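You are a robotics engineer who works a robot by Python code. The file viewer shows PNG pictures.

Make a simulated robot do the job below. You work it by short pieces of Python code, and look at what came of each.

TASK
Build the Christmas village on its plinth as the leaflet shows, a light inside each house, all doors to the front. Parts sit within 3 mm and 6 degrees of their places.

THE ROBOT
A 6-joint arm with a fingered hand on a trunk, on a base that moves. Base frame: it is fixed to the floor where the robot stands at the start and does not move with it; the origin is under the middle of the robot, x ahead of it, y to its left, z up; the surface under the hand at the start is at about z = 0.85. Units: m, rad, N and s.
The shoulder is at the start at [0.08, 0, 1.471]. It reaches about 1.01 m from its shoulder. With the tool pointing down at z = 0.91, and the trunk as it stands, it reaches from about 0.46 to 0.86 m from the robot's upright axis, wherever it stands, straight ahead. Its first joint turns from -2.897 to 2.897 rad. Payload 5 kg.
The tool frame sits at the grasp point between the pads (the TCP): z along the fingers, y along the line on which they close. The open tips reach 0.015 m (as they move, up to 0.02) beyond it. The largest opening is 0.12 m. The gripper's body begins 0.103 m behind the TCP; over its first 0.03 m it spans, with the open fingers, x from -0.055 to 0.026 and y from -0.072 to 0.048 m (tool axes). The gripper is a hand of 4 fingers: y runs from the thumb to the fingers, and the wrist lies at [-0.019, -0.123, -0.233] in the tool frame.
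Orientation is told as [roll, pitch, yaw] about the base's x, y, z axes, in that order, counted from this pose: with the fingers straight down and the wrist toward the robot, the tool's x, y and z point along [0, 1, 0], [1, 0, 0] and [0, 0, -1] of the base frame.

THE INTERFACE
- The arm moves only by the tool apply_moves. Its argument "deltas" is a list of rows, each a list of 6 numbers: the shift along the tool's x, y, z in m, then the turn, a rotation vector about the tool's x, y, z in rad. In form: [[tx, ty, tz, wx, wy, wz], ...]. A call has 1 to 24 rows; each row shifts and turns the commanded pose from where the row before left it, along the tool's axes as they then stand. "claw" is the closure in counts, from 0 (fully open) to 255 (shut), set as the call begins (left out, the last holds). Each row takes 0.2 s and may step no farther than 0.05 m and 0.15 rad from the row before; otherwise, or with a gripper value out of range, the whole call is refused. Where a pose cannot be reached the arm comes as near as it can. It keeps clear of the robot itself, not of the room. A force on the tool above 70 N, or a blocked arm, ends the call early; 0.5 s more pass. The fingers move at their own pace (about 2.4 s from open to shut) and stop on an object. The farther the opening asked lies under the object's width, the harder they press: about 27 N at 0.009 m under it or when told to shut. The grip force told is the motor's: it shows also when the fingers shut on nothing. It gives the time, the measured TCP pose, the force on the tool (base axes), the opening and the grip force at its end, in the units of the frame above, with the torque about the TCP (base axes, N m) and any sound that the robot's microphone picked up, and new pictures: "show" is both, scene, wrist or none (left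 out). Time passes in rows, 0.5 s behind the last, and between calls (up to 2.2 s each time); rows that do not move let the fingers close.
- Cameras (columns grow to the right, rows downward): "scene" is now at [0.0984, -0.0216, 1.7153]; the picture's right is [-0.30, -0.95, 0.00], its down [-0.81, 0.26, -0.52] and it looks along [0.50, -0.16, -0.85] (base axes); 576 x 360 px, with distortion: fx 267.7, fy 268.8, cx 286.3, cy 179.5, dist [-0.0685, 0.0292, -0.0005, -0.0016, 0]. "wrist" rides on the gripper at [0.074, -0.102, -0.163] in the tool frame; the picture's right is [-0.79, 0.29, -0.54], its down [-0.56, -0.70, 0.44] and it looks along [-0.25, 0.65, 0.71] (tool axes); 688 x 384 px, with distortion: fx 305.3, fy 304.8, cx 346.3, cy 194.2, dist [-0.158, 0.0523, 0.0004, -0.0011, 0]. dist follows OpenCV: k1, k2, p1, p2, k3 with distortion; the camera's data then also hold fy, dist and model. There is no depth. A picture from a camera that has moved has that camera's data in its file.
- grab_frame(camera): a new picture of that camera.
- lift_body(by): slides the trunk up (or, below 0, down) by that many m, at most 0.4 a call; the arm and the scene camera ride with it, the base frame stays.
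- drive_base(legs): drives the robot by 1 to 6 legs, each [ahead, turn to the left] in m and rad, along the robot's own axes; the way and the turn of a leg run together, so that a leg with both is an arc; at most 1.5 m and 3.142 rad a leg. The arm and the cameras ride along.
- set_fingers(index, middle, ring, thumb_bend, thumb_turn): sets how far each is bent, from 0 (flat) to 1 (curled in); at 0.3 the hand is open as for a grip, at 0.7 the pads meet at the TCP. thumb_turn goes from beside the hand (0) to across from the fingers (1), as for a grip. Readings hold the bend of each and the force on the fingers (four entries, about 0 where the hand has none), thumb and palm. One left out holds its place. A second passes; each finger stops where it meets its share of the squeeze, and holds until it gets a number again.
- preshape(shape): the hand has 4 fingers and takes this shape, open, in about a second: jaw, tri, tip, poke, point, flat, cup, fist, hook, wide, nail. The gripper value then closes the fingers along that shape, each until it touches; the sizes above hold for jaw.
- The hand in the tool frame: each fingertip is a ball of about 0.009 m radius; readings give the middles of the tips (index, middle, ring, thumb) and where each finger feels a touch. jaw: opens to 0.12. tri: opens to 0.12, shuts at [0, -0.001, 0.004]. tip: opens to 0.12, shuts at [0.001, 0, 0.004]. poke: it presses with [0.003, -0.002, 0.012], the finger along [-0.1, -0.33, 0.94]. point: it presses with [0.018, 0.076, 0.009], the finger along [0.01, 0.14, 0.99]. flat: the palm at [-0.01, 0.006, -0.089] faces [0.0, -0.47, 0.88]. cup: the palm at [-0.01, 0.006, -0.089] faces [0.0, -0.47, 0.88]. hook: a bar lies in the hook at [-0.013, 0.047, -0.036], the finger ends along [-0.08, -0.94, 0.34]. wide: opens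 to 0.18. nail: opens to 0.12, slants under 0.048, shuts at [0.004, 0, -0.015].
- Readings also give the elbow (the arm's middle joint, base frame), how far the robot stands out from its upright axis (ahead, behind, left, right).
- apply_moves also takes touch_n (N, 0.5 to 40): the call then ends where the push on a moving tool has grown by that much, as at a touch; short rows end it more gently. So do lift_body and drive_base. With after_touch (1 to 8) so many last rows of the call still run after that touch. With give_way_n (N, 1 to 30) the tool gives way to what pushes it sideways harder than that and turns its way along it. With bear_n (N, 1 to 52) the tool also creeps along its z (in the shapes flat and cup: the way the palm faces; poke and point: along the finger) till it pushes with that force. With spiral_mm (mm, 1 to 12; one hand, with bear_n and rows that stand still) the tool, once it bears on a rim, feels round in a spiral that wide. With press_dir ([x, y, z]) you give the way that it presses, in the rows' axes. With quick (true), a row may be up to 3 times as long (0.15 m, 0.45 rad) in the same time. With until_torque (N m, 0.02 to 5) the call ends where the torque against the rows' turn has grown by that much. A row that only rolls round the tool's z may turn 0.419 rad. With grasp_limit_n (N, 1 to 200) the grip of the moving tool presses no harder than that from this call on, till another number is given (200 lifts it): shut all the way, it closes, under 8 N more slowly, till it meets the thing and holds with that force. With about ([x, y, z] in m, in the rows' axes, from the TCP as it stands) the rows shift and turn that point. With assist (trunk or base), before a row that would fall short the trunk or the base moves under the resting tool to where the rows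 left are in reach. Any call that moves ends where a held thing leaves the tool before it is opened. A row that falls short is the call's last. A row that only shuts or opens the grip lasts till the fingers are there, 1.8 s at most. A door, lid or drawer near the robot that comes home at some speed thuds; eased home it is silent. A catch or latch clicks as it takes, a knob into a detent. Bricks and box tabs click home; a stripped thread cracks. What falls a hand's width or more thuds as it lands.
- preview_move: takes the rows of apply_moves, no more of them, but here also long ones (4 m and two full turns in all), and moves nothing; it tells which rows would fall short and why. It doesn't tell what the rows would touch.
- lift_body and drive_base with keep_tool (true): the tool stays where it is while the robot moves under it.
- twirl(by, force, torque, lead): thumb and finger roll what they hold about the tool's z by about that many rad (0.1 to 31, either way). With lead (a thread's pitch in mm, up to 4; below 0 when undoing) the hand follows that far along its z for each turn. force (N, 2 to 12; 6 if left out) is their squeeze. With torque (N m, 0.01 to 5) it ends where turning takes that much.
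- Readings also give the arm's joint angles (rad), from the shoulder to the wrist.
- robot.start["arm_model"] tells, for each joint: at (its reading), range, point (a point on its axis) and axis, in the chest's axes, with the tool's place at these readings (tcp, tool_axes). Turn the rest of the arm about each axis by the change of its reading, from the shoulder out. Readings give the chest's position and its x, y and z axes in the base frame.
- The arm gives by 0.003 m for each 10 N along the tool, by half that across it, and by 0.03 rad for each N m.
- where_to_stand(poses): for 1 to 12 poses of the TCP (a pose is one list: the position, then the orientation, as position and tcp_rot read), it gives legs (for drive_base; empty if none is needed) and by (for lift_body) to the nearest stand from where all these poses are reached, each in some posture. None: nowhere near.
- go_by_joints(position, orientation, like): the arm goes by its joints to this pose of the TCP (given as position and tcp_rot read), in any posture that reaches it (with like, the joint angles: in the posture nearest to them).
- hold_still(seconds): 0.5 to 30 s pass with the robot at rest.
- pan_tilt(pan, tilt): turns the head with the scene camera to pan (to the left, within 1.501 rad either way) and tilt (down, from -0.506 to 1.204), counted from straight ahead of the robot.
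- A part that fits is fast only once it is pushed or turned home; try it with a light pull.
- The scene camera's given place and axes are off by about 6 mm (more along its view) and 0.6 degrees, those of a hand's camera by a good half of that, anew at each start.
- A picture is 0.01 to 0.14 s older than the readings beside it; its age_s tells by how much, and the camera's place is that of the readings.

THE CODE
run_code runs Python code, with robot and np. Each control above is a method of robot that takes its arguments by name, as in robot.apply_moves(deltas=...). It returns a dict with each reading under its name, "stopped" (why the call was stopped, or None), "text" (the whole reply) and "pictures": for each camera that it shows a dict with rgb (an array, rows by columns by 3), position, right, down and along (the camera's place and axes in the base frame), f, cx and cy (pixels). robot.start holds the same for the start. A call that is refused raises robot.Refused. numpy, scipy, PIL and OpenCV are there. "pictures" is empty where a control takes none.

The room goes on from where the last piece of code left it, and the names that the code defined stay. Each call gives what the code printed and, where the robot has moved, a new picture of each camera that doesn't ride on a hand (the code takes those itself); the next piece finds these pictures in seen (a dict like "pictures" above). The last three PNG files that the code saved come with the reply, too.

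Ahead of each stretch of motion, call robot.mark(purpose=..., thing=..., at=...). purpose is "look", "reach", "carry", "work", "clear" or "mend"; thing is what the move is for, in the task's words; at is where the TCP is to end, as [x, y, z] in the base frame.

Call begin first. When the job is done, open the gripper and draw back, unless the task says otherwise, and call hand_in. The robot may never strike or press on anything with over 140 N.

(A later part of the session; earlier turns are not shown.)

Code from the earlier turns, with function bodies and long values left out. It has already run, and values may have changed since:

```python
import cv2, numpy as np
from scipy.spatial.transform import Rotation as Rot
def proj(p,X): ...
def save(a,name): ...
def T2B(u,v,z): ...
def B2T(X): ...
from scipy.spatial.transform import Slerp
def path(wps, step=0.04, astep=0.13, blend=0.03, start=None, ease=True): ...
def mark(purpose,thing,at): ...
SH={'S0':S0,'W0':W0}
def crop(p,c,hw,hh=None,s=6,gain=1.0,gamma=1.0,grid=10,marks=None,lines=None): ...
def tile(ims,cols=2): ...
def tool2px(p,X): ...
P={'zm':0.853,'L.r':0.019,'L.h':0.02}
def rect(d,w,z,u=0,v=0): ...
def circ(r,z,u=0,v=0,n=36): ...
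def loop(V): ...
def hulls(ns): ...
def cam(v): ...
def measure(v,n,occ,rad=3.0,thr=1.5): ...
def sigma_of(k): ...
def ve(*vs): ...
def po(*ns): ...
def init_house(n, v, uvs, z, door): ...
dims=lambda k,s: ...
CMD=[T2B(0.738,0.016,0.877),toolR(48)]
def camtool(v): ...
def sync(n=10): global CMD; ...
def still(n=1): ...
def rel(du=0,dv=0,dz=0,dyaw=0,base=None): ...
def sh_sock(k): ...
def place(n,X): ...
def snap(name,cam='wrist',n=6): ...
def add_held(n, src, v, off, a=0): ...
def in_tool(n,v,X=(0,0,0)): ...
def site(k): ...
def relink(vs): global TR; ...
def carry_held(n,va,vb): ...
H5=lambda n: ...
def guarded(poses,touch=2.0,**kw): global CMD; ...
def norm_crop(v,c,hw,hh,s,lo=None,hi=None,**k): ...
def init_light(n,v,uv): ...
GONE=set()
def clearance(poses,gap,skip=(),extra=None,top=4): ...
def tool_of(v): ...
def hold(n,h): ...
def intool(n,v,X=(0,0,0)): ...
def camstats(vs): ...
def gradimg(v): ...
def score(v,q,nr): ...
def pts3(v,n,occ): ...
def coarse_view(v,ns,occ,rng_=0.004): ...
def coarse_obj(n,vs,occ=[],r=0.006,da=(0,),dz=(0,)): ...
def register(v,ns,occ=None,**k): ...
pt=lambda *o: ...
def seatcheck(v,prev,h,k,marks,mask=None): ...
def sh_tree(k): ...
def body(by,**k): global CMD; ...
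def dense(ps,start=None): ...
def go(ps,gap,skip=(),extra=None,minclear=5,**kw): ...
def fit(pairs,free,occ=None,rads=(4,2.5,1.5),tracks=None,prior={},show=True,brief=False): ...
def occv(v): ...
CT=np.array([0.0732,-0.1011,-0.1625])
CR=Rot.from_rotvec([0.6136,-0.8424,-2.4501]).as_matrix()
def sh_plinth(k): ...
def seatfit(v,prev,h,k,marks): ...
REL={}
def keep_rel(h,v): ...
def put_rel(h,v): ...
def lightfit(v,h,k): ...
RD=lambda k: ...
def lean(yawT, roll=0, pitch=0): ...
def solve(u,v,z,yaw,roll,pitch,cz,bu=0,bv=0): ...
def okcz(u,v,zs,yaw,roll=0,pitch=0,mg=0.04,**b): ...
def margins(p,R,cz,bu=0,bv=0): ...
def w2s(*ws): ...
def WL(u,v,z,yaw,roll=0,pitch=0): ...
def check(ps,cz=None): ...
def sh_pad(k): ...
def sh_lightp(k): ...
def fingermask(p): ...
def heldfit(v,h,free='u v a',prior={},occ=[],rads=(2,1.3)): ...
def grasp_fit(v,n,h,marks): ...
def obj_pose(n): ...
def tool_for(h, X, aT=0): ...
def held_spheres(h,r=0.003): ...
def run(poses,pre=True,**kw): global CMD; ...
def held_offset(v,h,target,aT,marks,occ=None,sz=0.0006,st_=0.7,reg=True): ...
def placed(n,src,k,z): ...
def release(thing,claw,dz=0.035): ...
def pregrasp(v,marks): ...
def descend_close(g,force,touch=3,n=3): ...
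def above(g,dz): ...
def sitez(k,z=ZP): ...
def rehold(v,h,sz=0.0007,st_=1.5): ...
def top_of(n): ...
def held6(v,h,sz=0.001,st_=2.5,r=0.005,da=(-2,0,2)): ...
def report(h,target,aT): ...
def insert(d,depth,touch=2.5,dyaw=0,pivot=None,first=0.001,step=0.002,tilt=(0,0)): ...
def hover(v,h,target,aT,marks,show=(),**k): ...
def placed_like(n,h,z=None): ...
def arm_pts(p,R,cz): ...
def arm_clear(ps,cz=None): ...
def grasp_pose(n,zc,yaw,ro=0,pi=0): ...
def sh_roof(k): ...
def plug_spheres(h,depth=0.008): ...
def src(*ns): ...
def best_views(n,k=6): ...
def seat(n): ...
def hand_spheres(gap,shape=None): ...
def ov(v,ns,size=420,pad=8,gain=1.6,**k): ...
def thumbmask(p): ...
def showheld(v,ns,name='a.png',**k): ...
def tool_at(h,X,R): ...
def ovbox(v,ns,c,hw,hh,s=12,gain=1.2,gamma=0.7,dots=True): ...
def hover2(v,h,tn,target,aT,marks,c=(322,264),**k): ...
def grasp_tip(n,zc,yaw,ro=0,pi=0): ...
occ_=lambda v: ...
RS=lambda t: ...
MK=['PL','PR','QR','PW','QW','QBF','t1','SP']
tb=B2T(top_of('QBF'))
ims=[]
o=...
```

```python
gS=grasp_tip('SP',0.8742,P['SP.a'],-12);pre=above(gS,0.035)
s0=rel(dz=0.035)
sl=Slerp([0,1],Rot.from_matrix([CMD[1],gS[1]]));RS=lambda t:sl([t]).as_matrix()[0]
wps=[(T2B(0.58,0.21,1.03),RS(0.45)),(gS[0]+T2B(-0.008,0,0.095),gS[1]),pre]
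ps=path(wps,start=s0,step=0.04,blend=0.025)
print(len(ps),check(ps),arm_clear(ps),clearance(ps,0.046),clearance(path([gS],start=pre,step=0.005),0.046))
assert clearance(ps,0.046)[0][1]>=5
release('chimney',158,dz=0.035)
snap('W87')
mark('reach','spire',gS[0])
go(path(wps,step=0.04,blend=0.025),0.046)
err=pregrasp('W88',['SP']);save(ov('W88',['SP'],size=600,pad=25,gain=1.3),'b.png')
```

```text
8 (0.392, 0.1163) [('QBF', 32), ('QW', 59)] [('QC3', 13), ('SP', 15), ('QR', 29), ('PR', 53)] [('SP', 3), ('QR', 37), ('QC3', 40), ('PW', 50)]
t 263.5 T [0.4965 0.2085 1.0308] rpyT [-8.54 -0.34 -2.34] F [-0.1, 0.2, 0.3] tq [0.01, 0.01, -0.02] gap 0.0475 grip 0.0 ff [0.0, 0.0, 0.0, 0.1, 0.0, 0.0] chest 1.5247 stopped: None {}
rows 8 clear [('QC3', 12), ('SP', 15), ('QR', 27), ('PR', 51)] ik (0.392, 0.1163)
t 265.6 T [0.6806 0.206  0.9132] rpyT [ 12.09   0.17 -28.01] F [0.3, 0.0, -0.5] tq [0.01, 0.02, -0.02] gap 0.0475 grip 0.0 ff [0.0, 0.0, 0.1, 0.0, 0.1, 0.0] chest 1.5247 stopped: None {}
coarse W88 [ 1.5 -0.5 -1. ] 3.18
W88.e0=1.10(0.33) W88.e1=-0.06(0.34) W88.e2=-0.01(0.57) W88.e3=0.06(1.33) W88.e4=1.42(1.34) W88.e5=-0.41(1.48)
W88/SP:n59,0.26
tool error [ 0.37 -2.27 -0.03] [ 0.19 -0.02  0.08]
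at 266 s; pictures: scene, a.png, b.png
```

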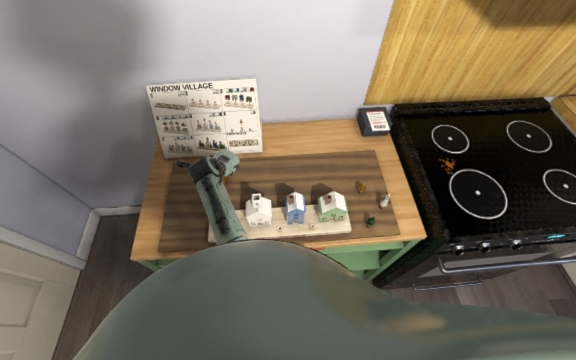

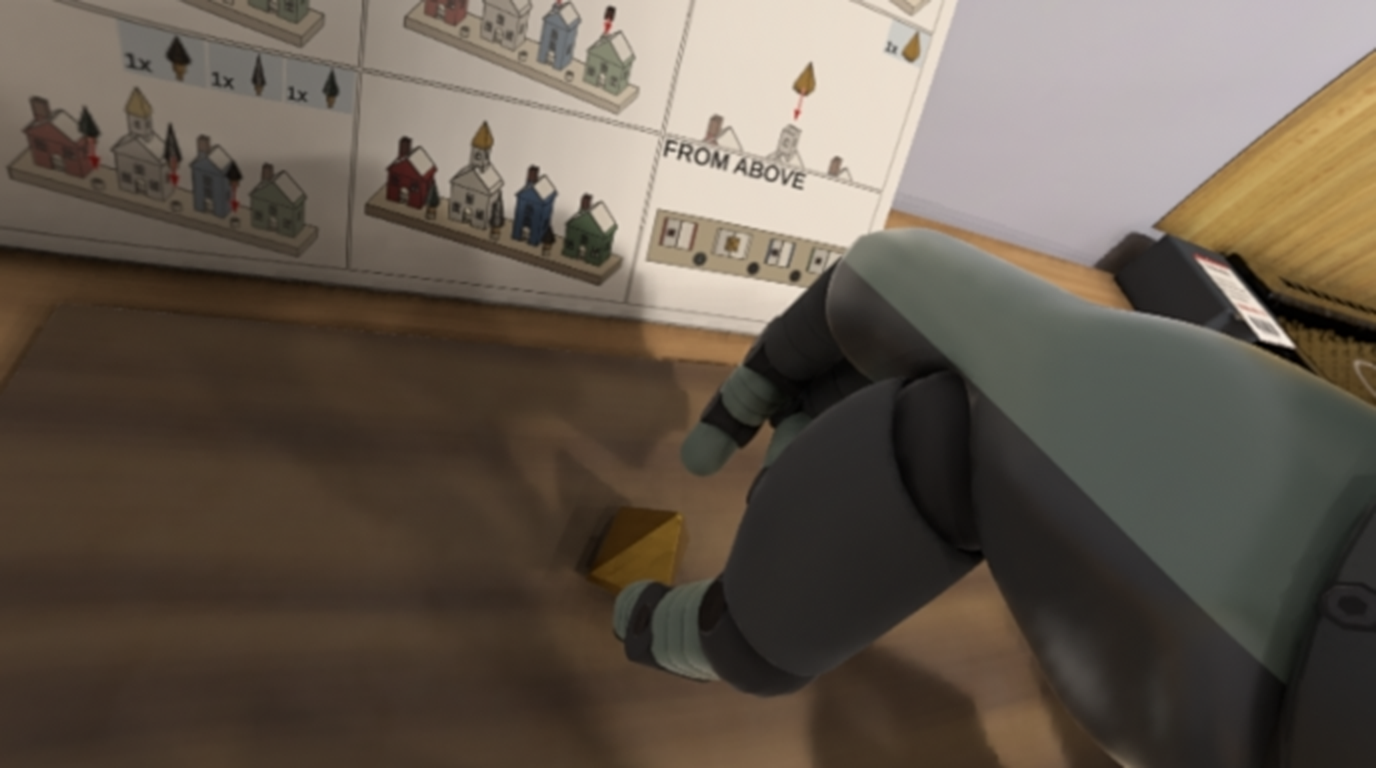

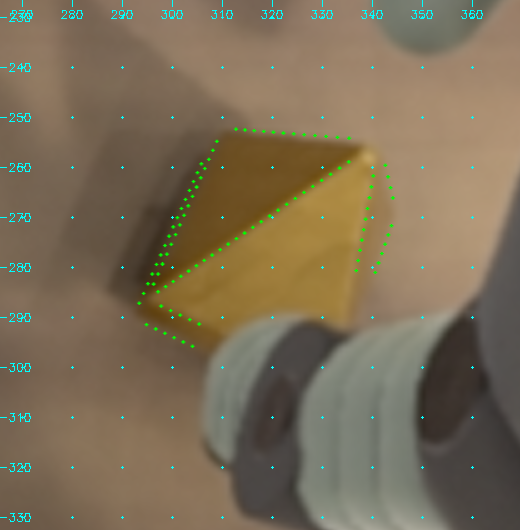

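```python
g=(gS[0]-T2B(err[0]*0.7,err[1]*0.75,0),gS[1])
descend_close(g,8)
TIGHT=None
snap('W89');hold('SP','hSP');cam('W89');held6('W89','hSP',sz=0.0005,r=0.003,st_=1.5,da=(0,));keep_rel('hSP','W89');showheld('W89',['hSP'],gain=1.4,size=700,pad=20)
```

```text
t 267.7 T [0.6811 0.2095 0.8775] rpyT [ 12.09   0.06 -28.01] F [-0.2, 0.1, 0.4] tq [0.01, 0.01, -0.01] gap 0.0475 grip 0.1 ff [0.0, 0.0, 0.0, 0.0, 0.0, 0.0] chest 1.5247 stopped: None {}
[[-0.0003, 0.0327, 0.004], [-0.0104, -0.0052, -0.0559], [-0.033, -0.0077, -0.0652], [0.0005, -0.0322, 0.0033]] None
t 270.0 T [0.681  0.2094 0.8776] rpyT [ 12.09   0.17 -28.01] F [-0.1, 0.5, 0.2] tq [-0.01, 0.03, -0.02] gap 0.027 grip 8.1 ff [6.9, 0.1, 0.0, 0.0, 7.1, 0.0] chest 1.5247 stopped: None {}
[[0.0016, 0.0232, 0.0045], [-0.011, -0.005, -0.0663], [-0.033, -0.0077, -0.0744], [-0.0002, -0.0208, 0.0033]] [[0.0009, 0.0154, 0.0053], None, None, [-0.0003, -0.0138, 0.0037]]
coarse hSP 2.76 0 [0.3 1.5 0. ]
hSP.u=680.48(0.70) hSP.v=212.46(0.47) hSP.a=-25.50(0.91) hSP.z=868.42(0.49) hSP.tx=1.59(0.49) hSP.ty=0.52(1.13)
W89/hSP:n73,0.26
in tool [ 0.0009 -0.0013  0.0092]
at 270 s; pictures: scene, a.png
```

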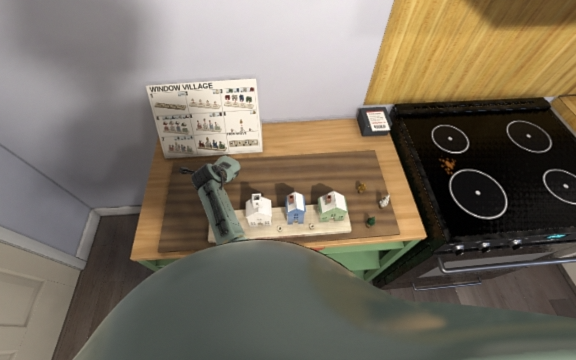

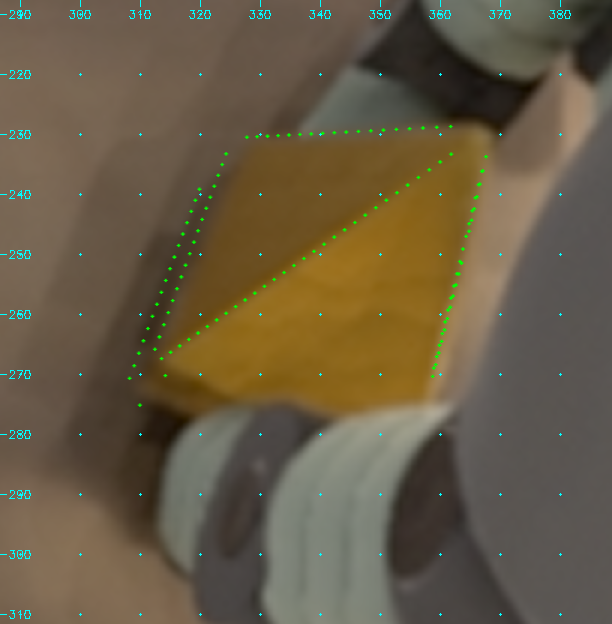

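```python
P['hSP.u'],P['hSP.v'],P['hSP.a'],P['hSP.tx'],P['hSP.ty']=P['SP.u']+0.0003,P['SP.v']+0.001,-27,0.5,0.3;keep_rel('hSP','W89')
aS=P['QBF.a']-90
goal=tool_at('hSP',top_of('QBF')+[0,0,0.013],lean(aS-1.2,-12,0))
def spire_sph():
    Ro=CR.T@REL['hSP'][0];to=CT+CR.T@REL['hSP'][1];X=rect(0.0177,0.0177,-0.007)
    return np.r_[held_spheres('hSP'),np.c_[to+X@Ro.T,np.zeros(4)]]
sl=Slerp([0,1],Rot.from_matrix([CMD[1],goal[1]]));RS=lambda t:sl([t]).as_matrix()[0]
ps=path([rel(du=-0.003,dz=0.05),(T2B(0.555,0.105,1.085),RS(0.85)),above(goal,0.022),goal],step=0.042,astep=0.14,blend=0.025)
print(arm_clear(ps),clearance(dense(ps[:-1]),0.03,extra=spire_sph()))
mark('carry','spire',goal[0]-[0,0,0.013])
go(ps,0.03,extra=spire_sph(),minclear=3)
MK=['PL','PR','QR','QC3','PW','QW','QBF','t1','t2','QB','QC1']
d,da=hover2('W90','hSP',['QW','QBF'],lambda:top_of('QBF'),aS,MK,c=(332,262),r=0.003,st_=2.5)
```

```text
[('QBF', 24), ('QW', 51)] [('QBF', 20), ('QR', 37), ('QW', 38), ('QC3', 39)]
rows 10 clear [('QBF', 6), ('QW', 35), ('QR', 37), ('QC3', 38)] ik (0.23, 0.1092)
t 272.5 T [0.4963 0.0657 1.0653] rpyT [11.97 -0.17 -1.6 ] F [1.1, -0.5, 1.8] tq [-0.01, 0.05, 0.0] gap 0.0271 grip 8.2 ff [6.8, 0.1, 0.1, 0.1, 6.8, 0.1] chest 1.5235 stopped: None {}
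coarse W90 [0.5 0.5 1. ] 4.57

W90/PR:n46,0.65 W90/QC3:n41,0.47 W90/PW:n55,0.40 W90/QBF:n24,0.35
W90.e0=0.84(0.17) W90.e1=0.83(0.23) W90.e2=0.84(0.56)
W90/QW:n129,0.21 W90/QBF:n30,0.29
coarse hSP 3.51 0 [-8.67361738e-16  6.00000000e-01  0.00000000e+00]
hSP.u=496.20(0.74) hSP.v=66.59(0.25) hSP.a=-1.48(0.93) hSP.z=1056.55(0.58) hSP.tx=-0.96(0.51) hSP.ty=-0.22(1.13)
W90/hSP:n67,0.32
in tool [-0.0008 -0.0007  0.0089]
target minus part [ -1.3   -0.18 -13.35] turn 1.14 tilt fix about u,v [0.96 0.19]
cam-cmd [1.29 0.   0.39]
at 272 s; pictures: scene, a.png, b.png
```

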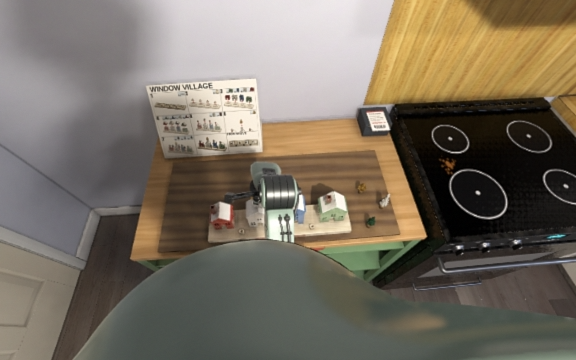

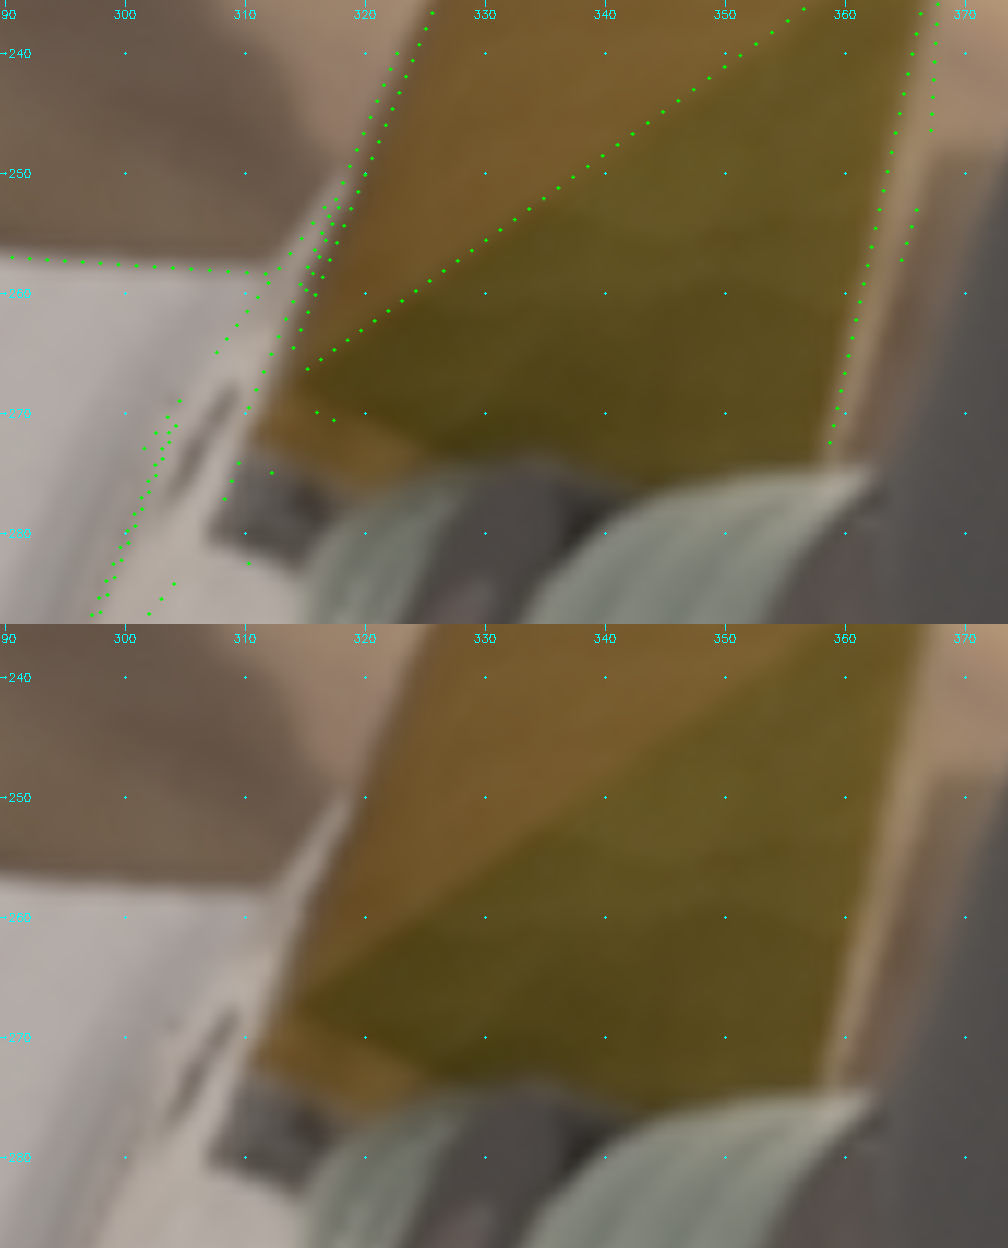

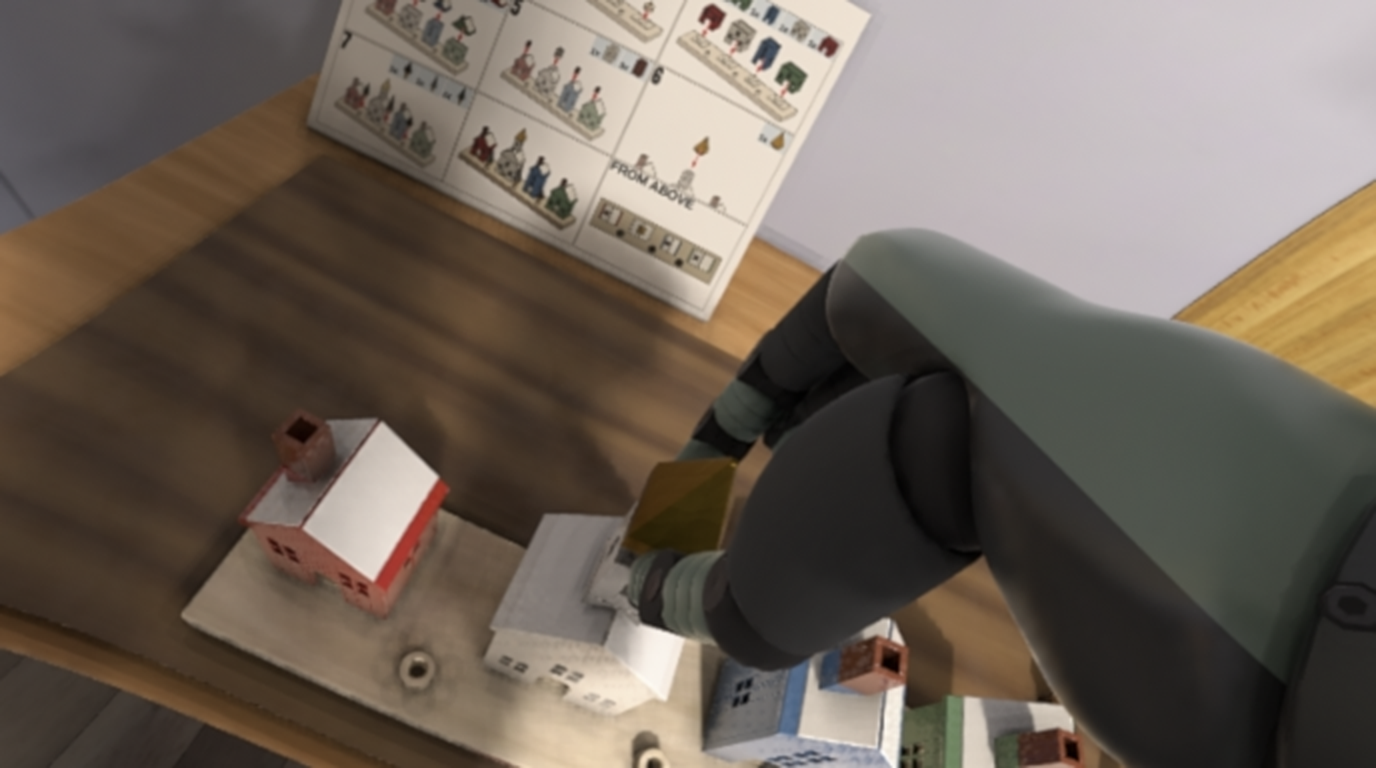

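```python
poly=[(313,283),(316,276),(326,273),(334,272),(343,274.5),(365,272),(365,335),(340,325),(320,312),(312,298)]
for v in ['W89','W90']: SH[v]['tight']=poly
GONE.discard('SP')
vv=['W48','W47','W37','W36','W59','W58','W2','W3','W1','W85','W86','W62','W63','W88']
SH['W90']['heldmode']=True
fit([(v,'SP') for v in vv]+[('W90','hSP')],po('SP','hSP')+['SP.z','hSP.tx','hSP.ty']+dims('SP','weht'),occ=[],rads=(2,1.3,1.0),prior={'hSP.tx':(0,1.5),'hSP.ty':(0,1.5)})
GONE.add('SP')
held6('W90','hSP',sz=0.0006,r=0.001,st_=1.5,da=(0,));d,da=report('hSP',top_of('QBF'),aS)
save(tile([ovbox('W90',['QBF','hSP'],(334,256),44,34,s=10,gain=1.5),ovbox('W90',[],(334,256),44,34,s=10,dots=False,gain=1.5)],1),'a.png')
GONE.discard('SP');save(tile([ov(v,['SP'],size=420,gain=1.3) for v in ['W48','W37','W59','W85','W88','W2']],3),'b.png');GONE.add('SP')
```

```text
SP.u=680.02(0.05) SP.v=209.56(0.06) SP.a=-28.98(0.26) hSP.u=496.66(0.53) hSP.v=66.54(0.21) hSP.a=-1.56(0.90) SP.z=868.78(0.21) hSP.tx=-0.68(0.45) hSP.ty=-0.21(0.97) SP.w=30.06(0.12) SP.e=8.71(0.23) SP.h=48.97(8.17) SP.t=1.78(5.76)
W48/SP:n117,0.27 W47/SP:n75,0.41 W37/SP:n89,0.20 W36/SP:n79,0.28 W59/SP:n70,0.29 W58/SP:n57,0.19 W2/SP:n77,0.19 W3/SP:n70,0.15 W1/SP:n82,0.25 W85/SP:n43,0.31 W86/SP:n46,0.43 W62/SP:n38,0.43 W63/SP:n46,0.89 W88/SP:n58,0.32 W90/hSP:n70,0.25
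coarse hSP 3.66 0 [-0.1  0.2  0. ]
hSP.u=496.75(0.62) hSP.v=66.51(0.22) hSP.a=-1.48(0.90) hSP.z=1056.49(0.57) hSP.tx=-0.76(0.46) hSP.ty=-0.32(0.95)
W90/hSP:n71,0.26
in tool [-0.0008 -0.0002  0.009 ]
target minus part [ -1.85  -0.1  -13.29] turn 1.14 tilt fix about u,v [0.76 0.3 ]
at 272 s; pictures: a.png, b.png
```

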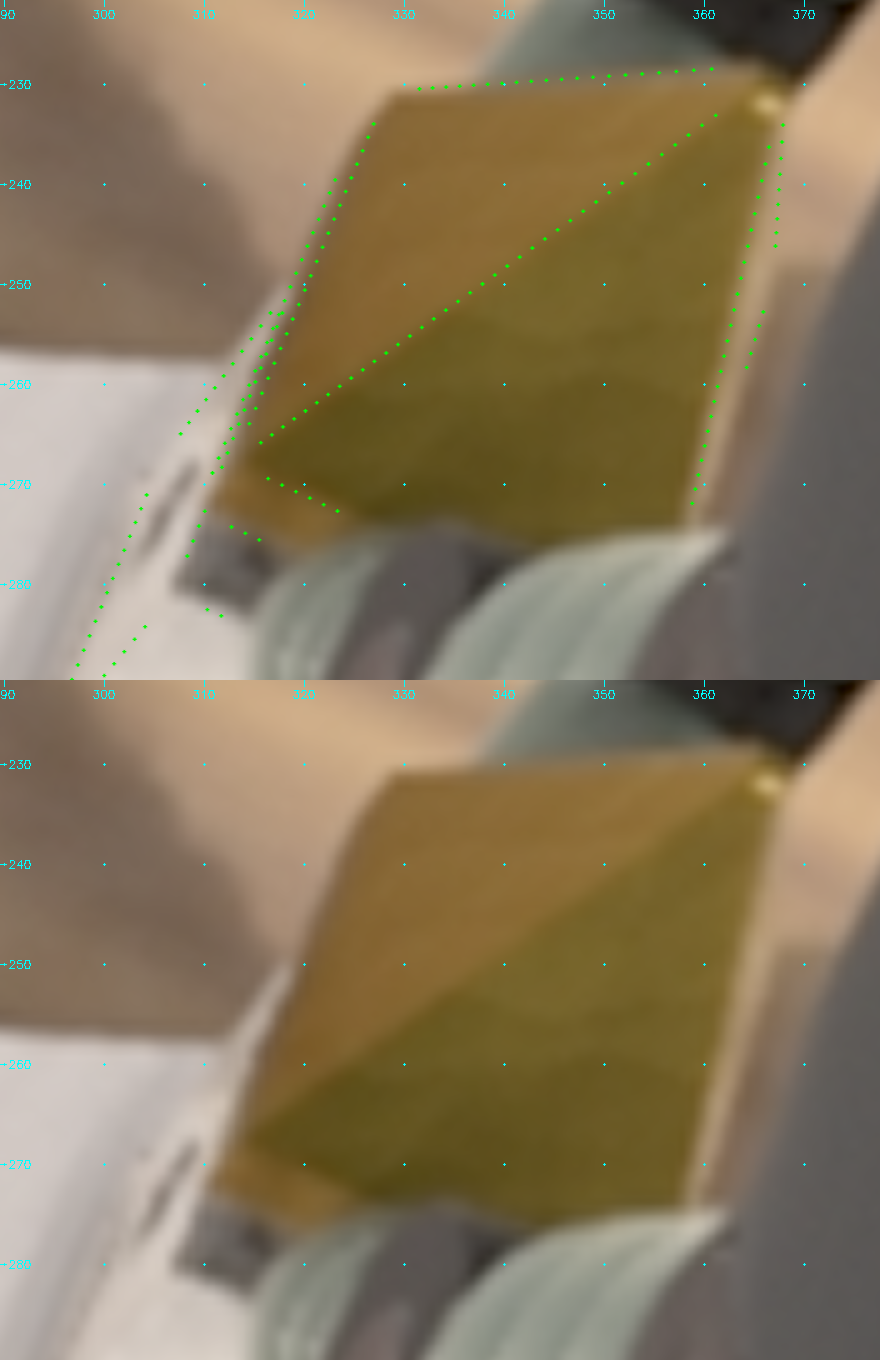

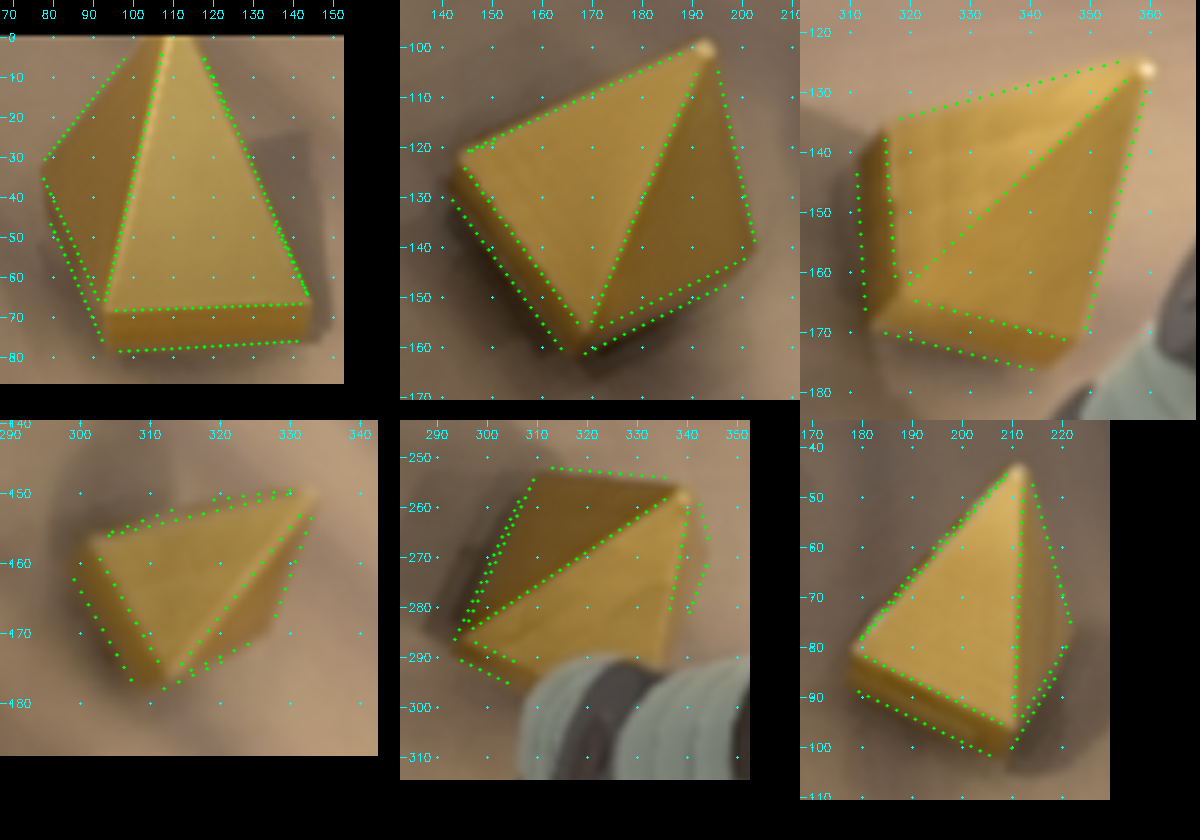

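```python
TIGHT=poly
o,_=obj_pose('hSP')
r=insert([-0.0009,0.0],0.017,touch=2.5,dyaw=1.0,pivot=o,first=0.002,step=0.0015,tilt=(0.5,0.1))
d,da=hover2('W91','hSP',['QW','QBF'],lambda:top_of('QBF'),aS,MK,c=(332,266),r=0.002,st_=2.5)
```

```text
t 275.1 T [0.4947 0.0659 1.052 ] rpyT [12.38  0.11 -0.51] F [0.2, -0.1, 0.6] tq [-0.01, 0.02, 0.01] gap 0.0271 grip 7.6 ff [7.0, 0.0, 0.0, 0.0, 7.0, 0.0] chest 1.5237 stopped: stopped in row 10: the force on the tool changed by as much as was asked; the commanded pose now lies on the row's line, as far along as the tool got {}
sync [0.4949 0.0657 1.0523] vs old [0.14 0.28 4.3 ] [ 0.07 -0.02  0.05] rms 0.87
[[0.0016, 0.0232, 0.0045], [-0.0116, -0.0038, -0.0686], [-0.0336, -0.0052, -0.0784], [-0.0002, -0.0208, 0.0033]] [[0.0014, 0.0158, 0.0038], None, None, [0.0001, -0.014, 0.003]]
coarse W91 [ 1.  -0.5 -1. ] 4.48

W91/PR:n57,0.51 W91/QC3:n39,0.40 W91/PW:n52,0.46 W91/QBF:n18,0.33 W91/QB:n101,0.34
W91.e0=0.62(0.17) W91.e1=-0.75(0.22) W91.e2=-0.60(0.56)
W91/QW:n130,0.24 W91/QBF:n19,0.29
coarse hSP 3.36 0 [0.2 1.  0. ]
hSP.u=494.37(0.66) hSP.v=67.85(0.23) hSP.a=2.14(0.88) hSP.z=1043.15(0.56) hSP.tx=1.59(0.46) hSP.ty=1.28(1.11)
W91/hSP:n77,0.14
in tool [ 0.0006 -0.001   0.0093]
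target minus part [ 0.53 -1.43  0.06] turn -2.48 tilt fix about u,v [-1.54 -1.34]
cam-cmd [ 0.45 -0.41 -0.27]
at 275 s; pictures: scene, a.png, b.png
```

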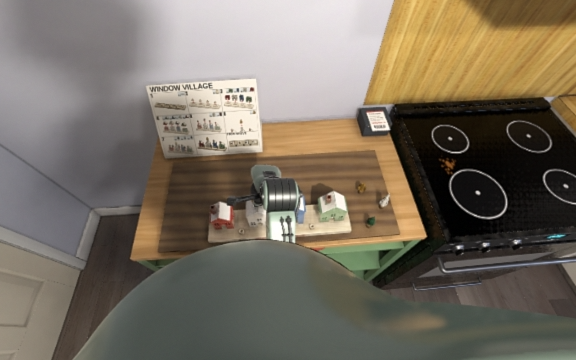

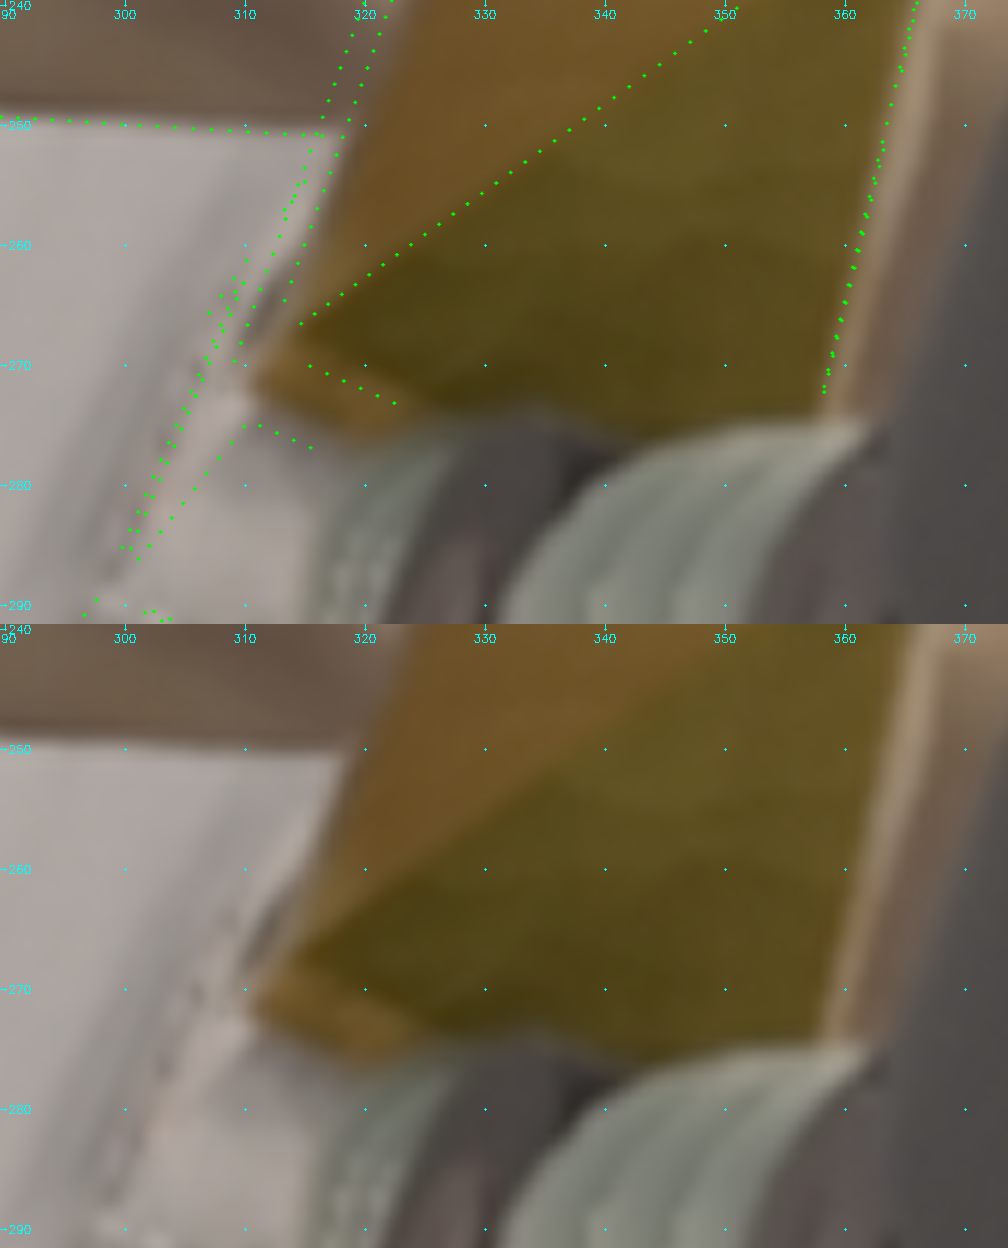

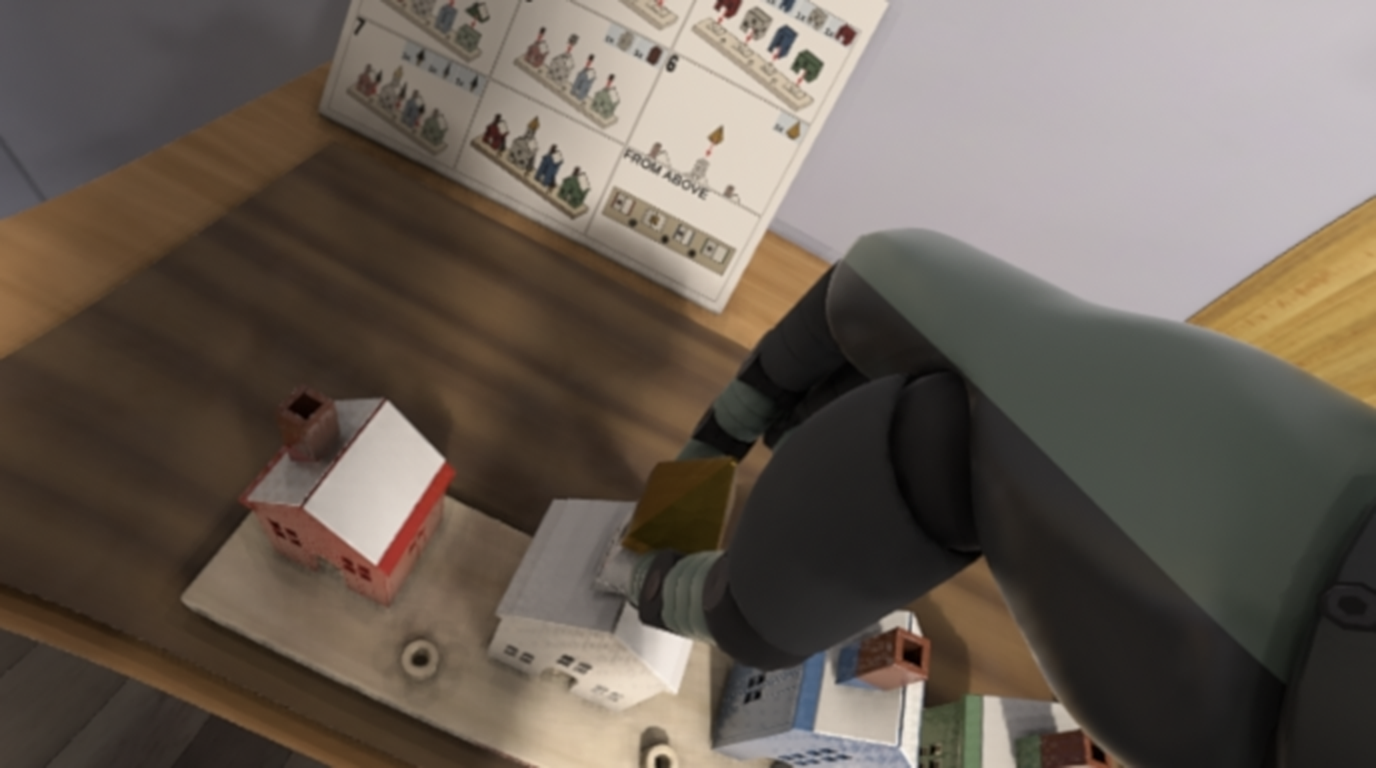

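```python
placed_like('QSP','hSP',z=1.0432);P['QSP.u'],P['QSP.v'],P['QSP.a']=P['QBF.u'],P['QBF.v'],aS;TIGHT=None
def tcrop(v,n,size=440,gain=1.3):
    c=cam(v);q=proj(c,np.array([place(n,np.array([0,0,z])) for z in (0,P[n+'.h'])]));r=0.02*305/np.linalg.norm(place(n,np.zeros(3))-c['position'])
    lo,hi=q.min(0)-r,q.max(0)+r;hw,hh=np.ceil((hi-lo)/2);s=max(1,int(size/(2*max(hw,hh))));im=crop(c,np.round((lo+hi)/2),hw,hh,s=s,gamma=0.65,gain=gain,grid=10);cv2.putText(im,v+n,(5,im.shape[0]-8),0,0.6,(255,255,0),2);return im
for n in ['TGr','TSi','TGo']: print(n,best_views(n,14))
save(tile([tcrop(v,'TGr') for v in ['W14','W13','W21','W19','W12','W53']],3),'a.png')
save(tile([tcrop(v,'TSi') for v in ['W14','W21','W53','W29','W65','W81']],3),'b.png')
save(tile([tcrop(v,'TGo') for v in ['W21','W14','W29','W66','W67','W74']],3),'c.png')
```

```text
TGr [(185, 'W14'), (147, 'W13'), (145, 'W21'), (145, 'W20'), (140, 'W19'), (118, 'W12'), (85, 'W53'), (34, 'W63'), (28, 'W52')]
TSi [(182, 'W14'), (162, 'W13'), (159, 'W21'), (159, 'W20'), (125, 'W19'), (120, 'W12'), (104, 'W53'), (102, 'W29'), (102, 'W28'), (100, 'W27'), (99, 'W65'), (97, 'W64'), (92, 'W30'), (91, 'W81')]
TGo [(127, 'W21'), (127, 'W20'), (105, 'W67'), (102, 'W19'), (93, 'W66'), (92, 'W14'), (87, 'W13'), (73, 'W29'), (73, 'W28'), (73, 'W12'), (70, 'W27'), (66, 'W30'), (48, 'W74'), (47, 'W50')]
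at 275 s; pictures: a.png, b.png, c.png
```

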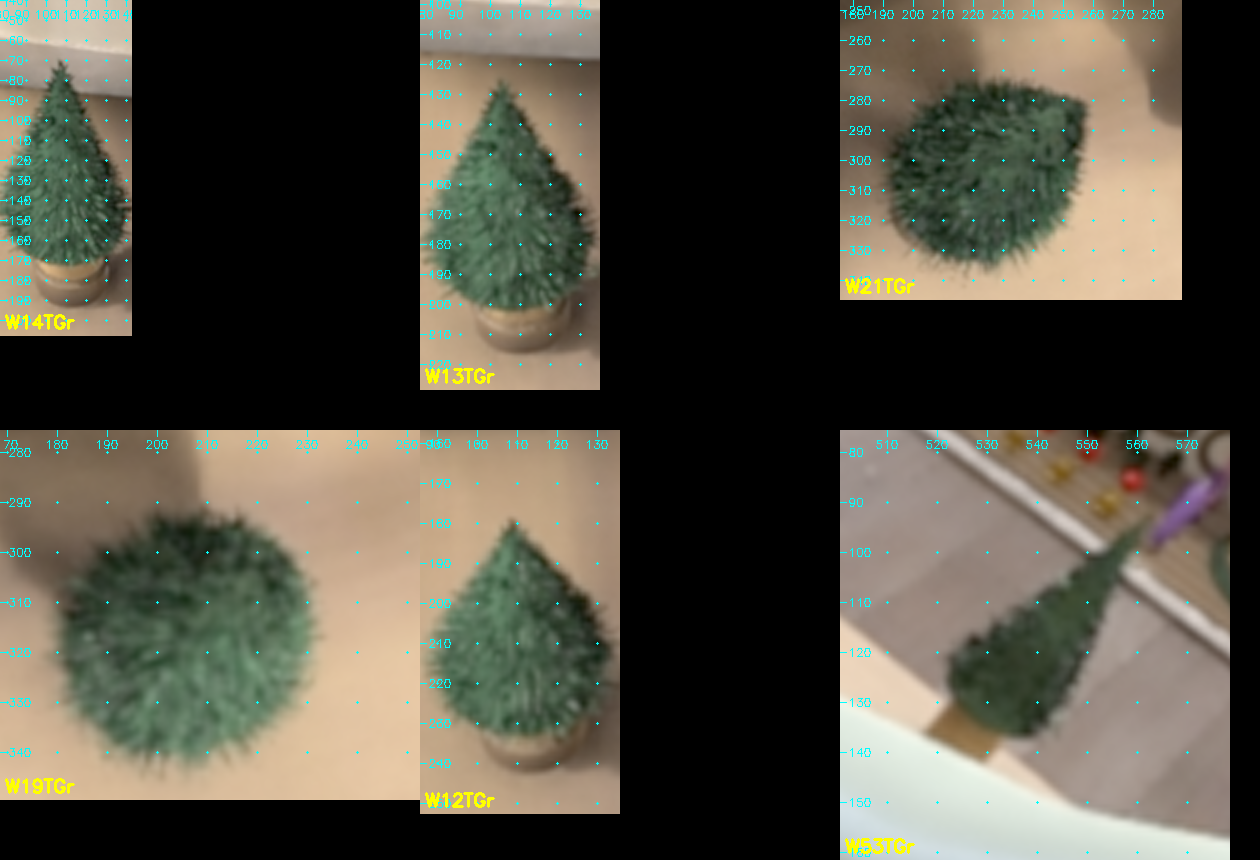

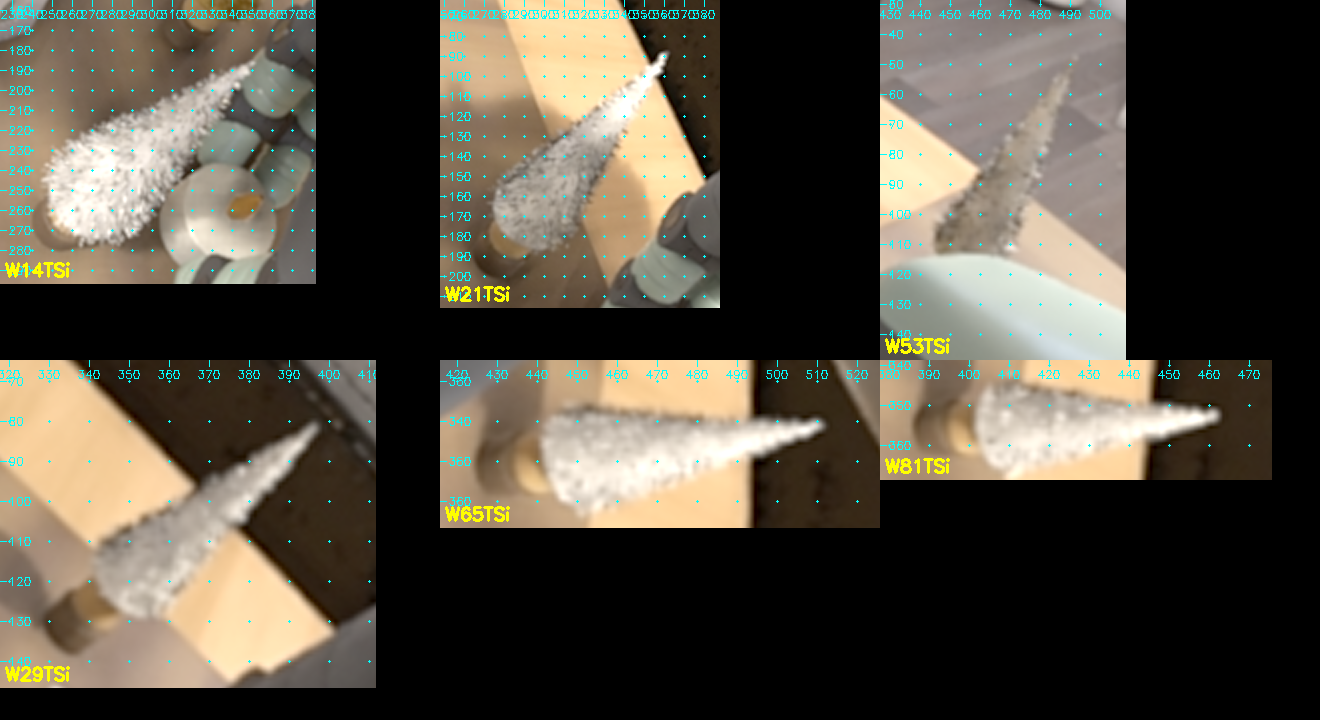

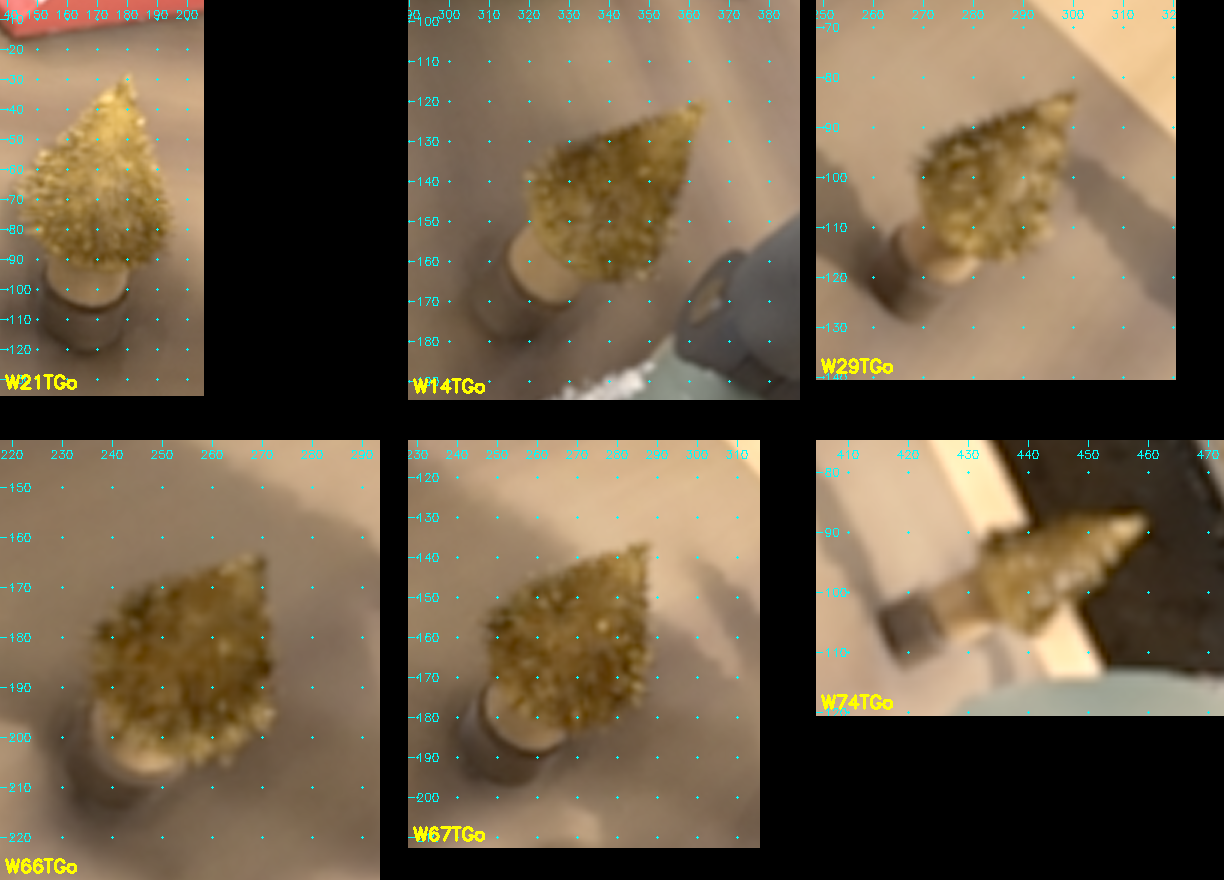

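```python
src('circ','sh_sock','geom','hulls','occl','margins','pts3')
def sh_tree(k):
    n=16;A=circ(P[k+'.r'],P[k+'.z0'],n=n);tip=np.array([0,0,P[k+'.h']])
    T0=circ(P['TK.r'],P['TK.z'],n=n);T1=circ(P['TK.r'],P[k+'.z0'],n=n)
    return loop(A)+loop(T0),[np.r_[A,[tip]],np.r_[T0,T1]]
P['TK.r']=0.008;P['TK.z']=0.0135
def sock_xy(k): return B2T(place('PL',np.array([P['PL.su'],P['PL.v%d'%k],P['PL.h']+P['PL.sh']])))
print([np.round(sock_xy(k),4) for k in (1,2,3)])
```

```text
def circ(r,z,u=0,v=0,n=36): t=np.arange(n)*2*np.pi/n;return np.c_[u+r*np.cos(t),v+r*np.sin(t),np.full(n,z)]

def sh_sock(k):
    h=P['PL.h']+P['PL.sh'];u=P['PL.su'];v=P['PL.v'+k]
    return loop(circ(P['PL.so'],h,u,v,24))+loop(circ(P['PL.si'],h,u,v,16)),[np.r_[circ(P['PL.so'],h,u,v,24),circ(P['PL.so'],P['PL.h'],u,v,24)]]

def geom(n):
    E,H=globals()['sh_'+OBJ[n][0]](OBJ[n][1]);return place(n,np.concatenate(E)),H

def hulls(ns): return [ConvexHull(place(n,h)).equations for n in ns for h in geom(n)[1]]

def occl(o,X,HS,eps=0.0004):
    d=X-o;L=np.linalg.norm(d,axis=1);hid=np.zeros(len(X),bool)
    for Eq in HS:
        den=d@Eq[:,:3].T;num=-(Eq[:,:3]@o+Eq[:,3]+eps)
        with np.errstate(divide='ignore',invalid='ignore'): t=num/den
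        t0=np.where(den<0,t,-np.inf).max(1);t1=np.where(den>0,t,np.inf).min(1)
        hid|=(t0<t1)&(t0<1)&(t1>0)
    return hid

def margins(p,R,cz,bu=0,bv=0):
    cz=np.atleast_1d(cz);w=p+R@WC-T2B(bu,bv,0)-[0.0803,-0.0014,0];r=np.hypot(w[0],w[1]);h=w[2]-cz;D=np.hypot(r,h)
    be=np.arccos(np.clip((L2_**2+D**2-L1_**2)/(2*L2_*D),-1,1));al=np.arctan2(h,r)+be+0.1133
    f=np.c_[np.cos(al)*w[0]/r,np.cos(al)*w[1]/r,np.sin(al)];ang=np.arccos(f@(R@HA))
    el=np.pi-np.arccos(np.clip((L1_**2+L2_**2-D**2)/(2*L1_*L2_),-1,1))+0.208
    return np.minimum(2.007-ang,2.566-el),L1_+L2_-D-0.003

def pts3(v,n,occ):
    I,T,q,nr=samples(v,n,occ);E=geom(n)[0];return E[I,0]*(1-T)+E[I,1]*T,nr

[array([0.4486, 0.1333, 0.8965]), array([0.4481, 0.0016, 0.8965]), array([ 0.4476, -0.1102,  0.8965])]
at 275 s; pictures: none, as the robot has not moved
```

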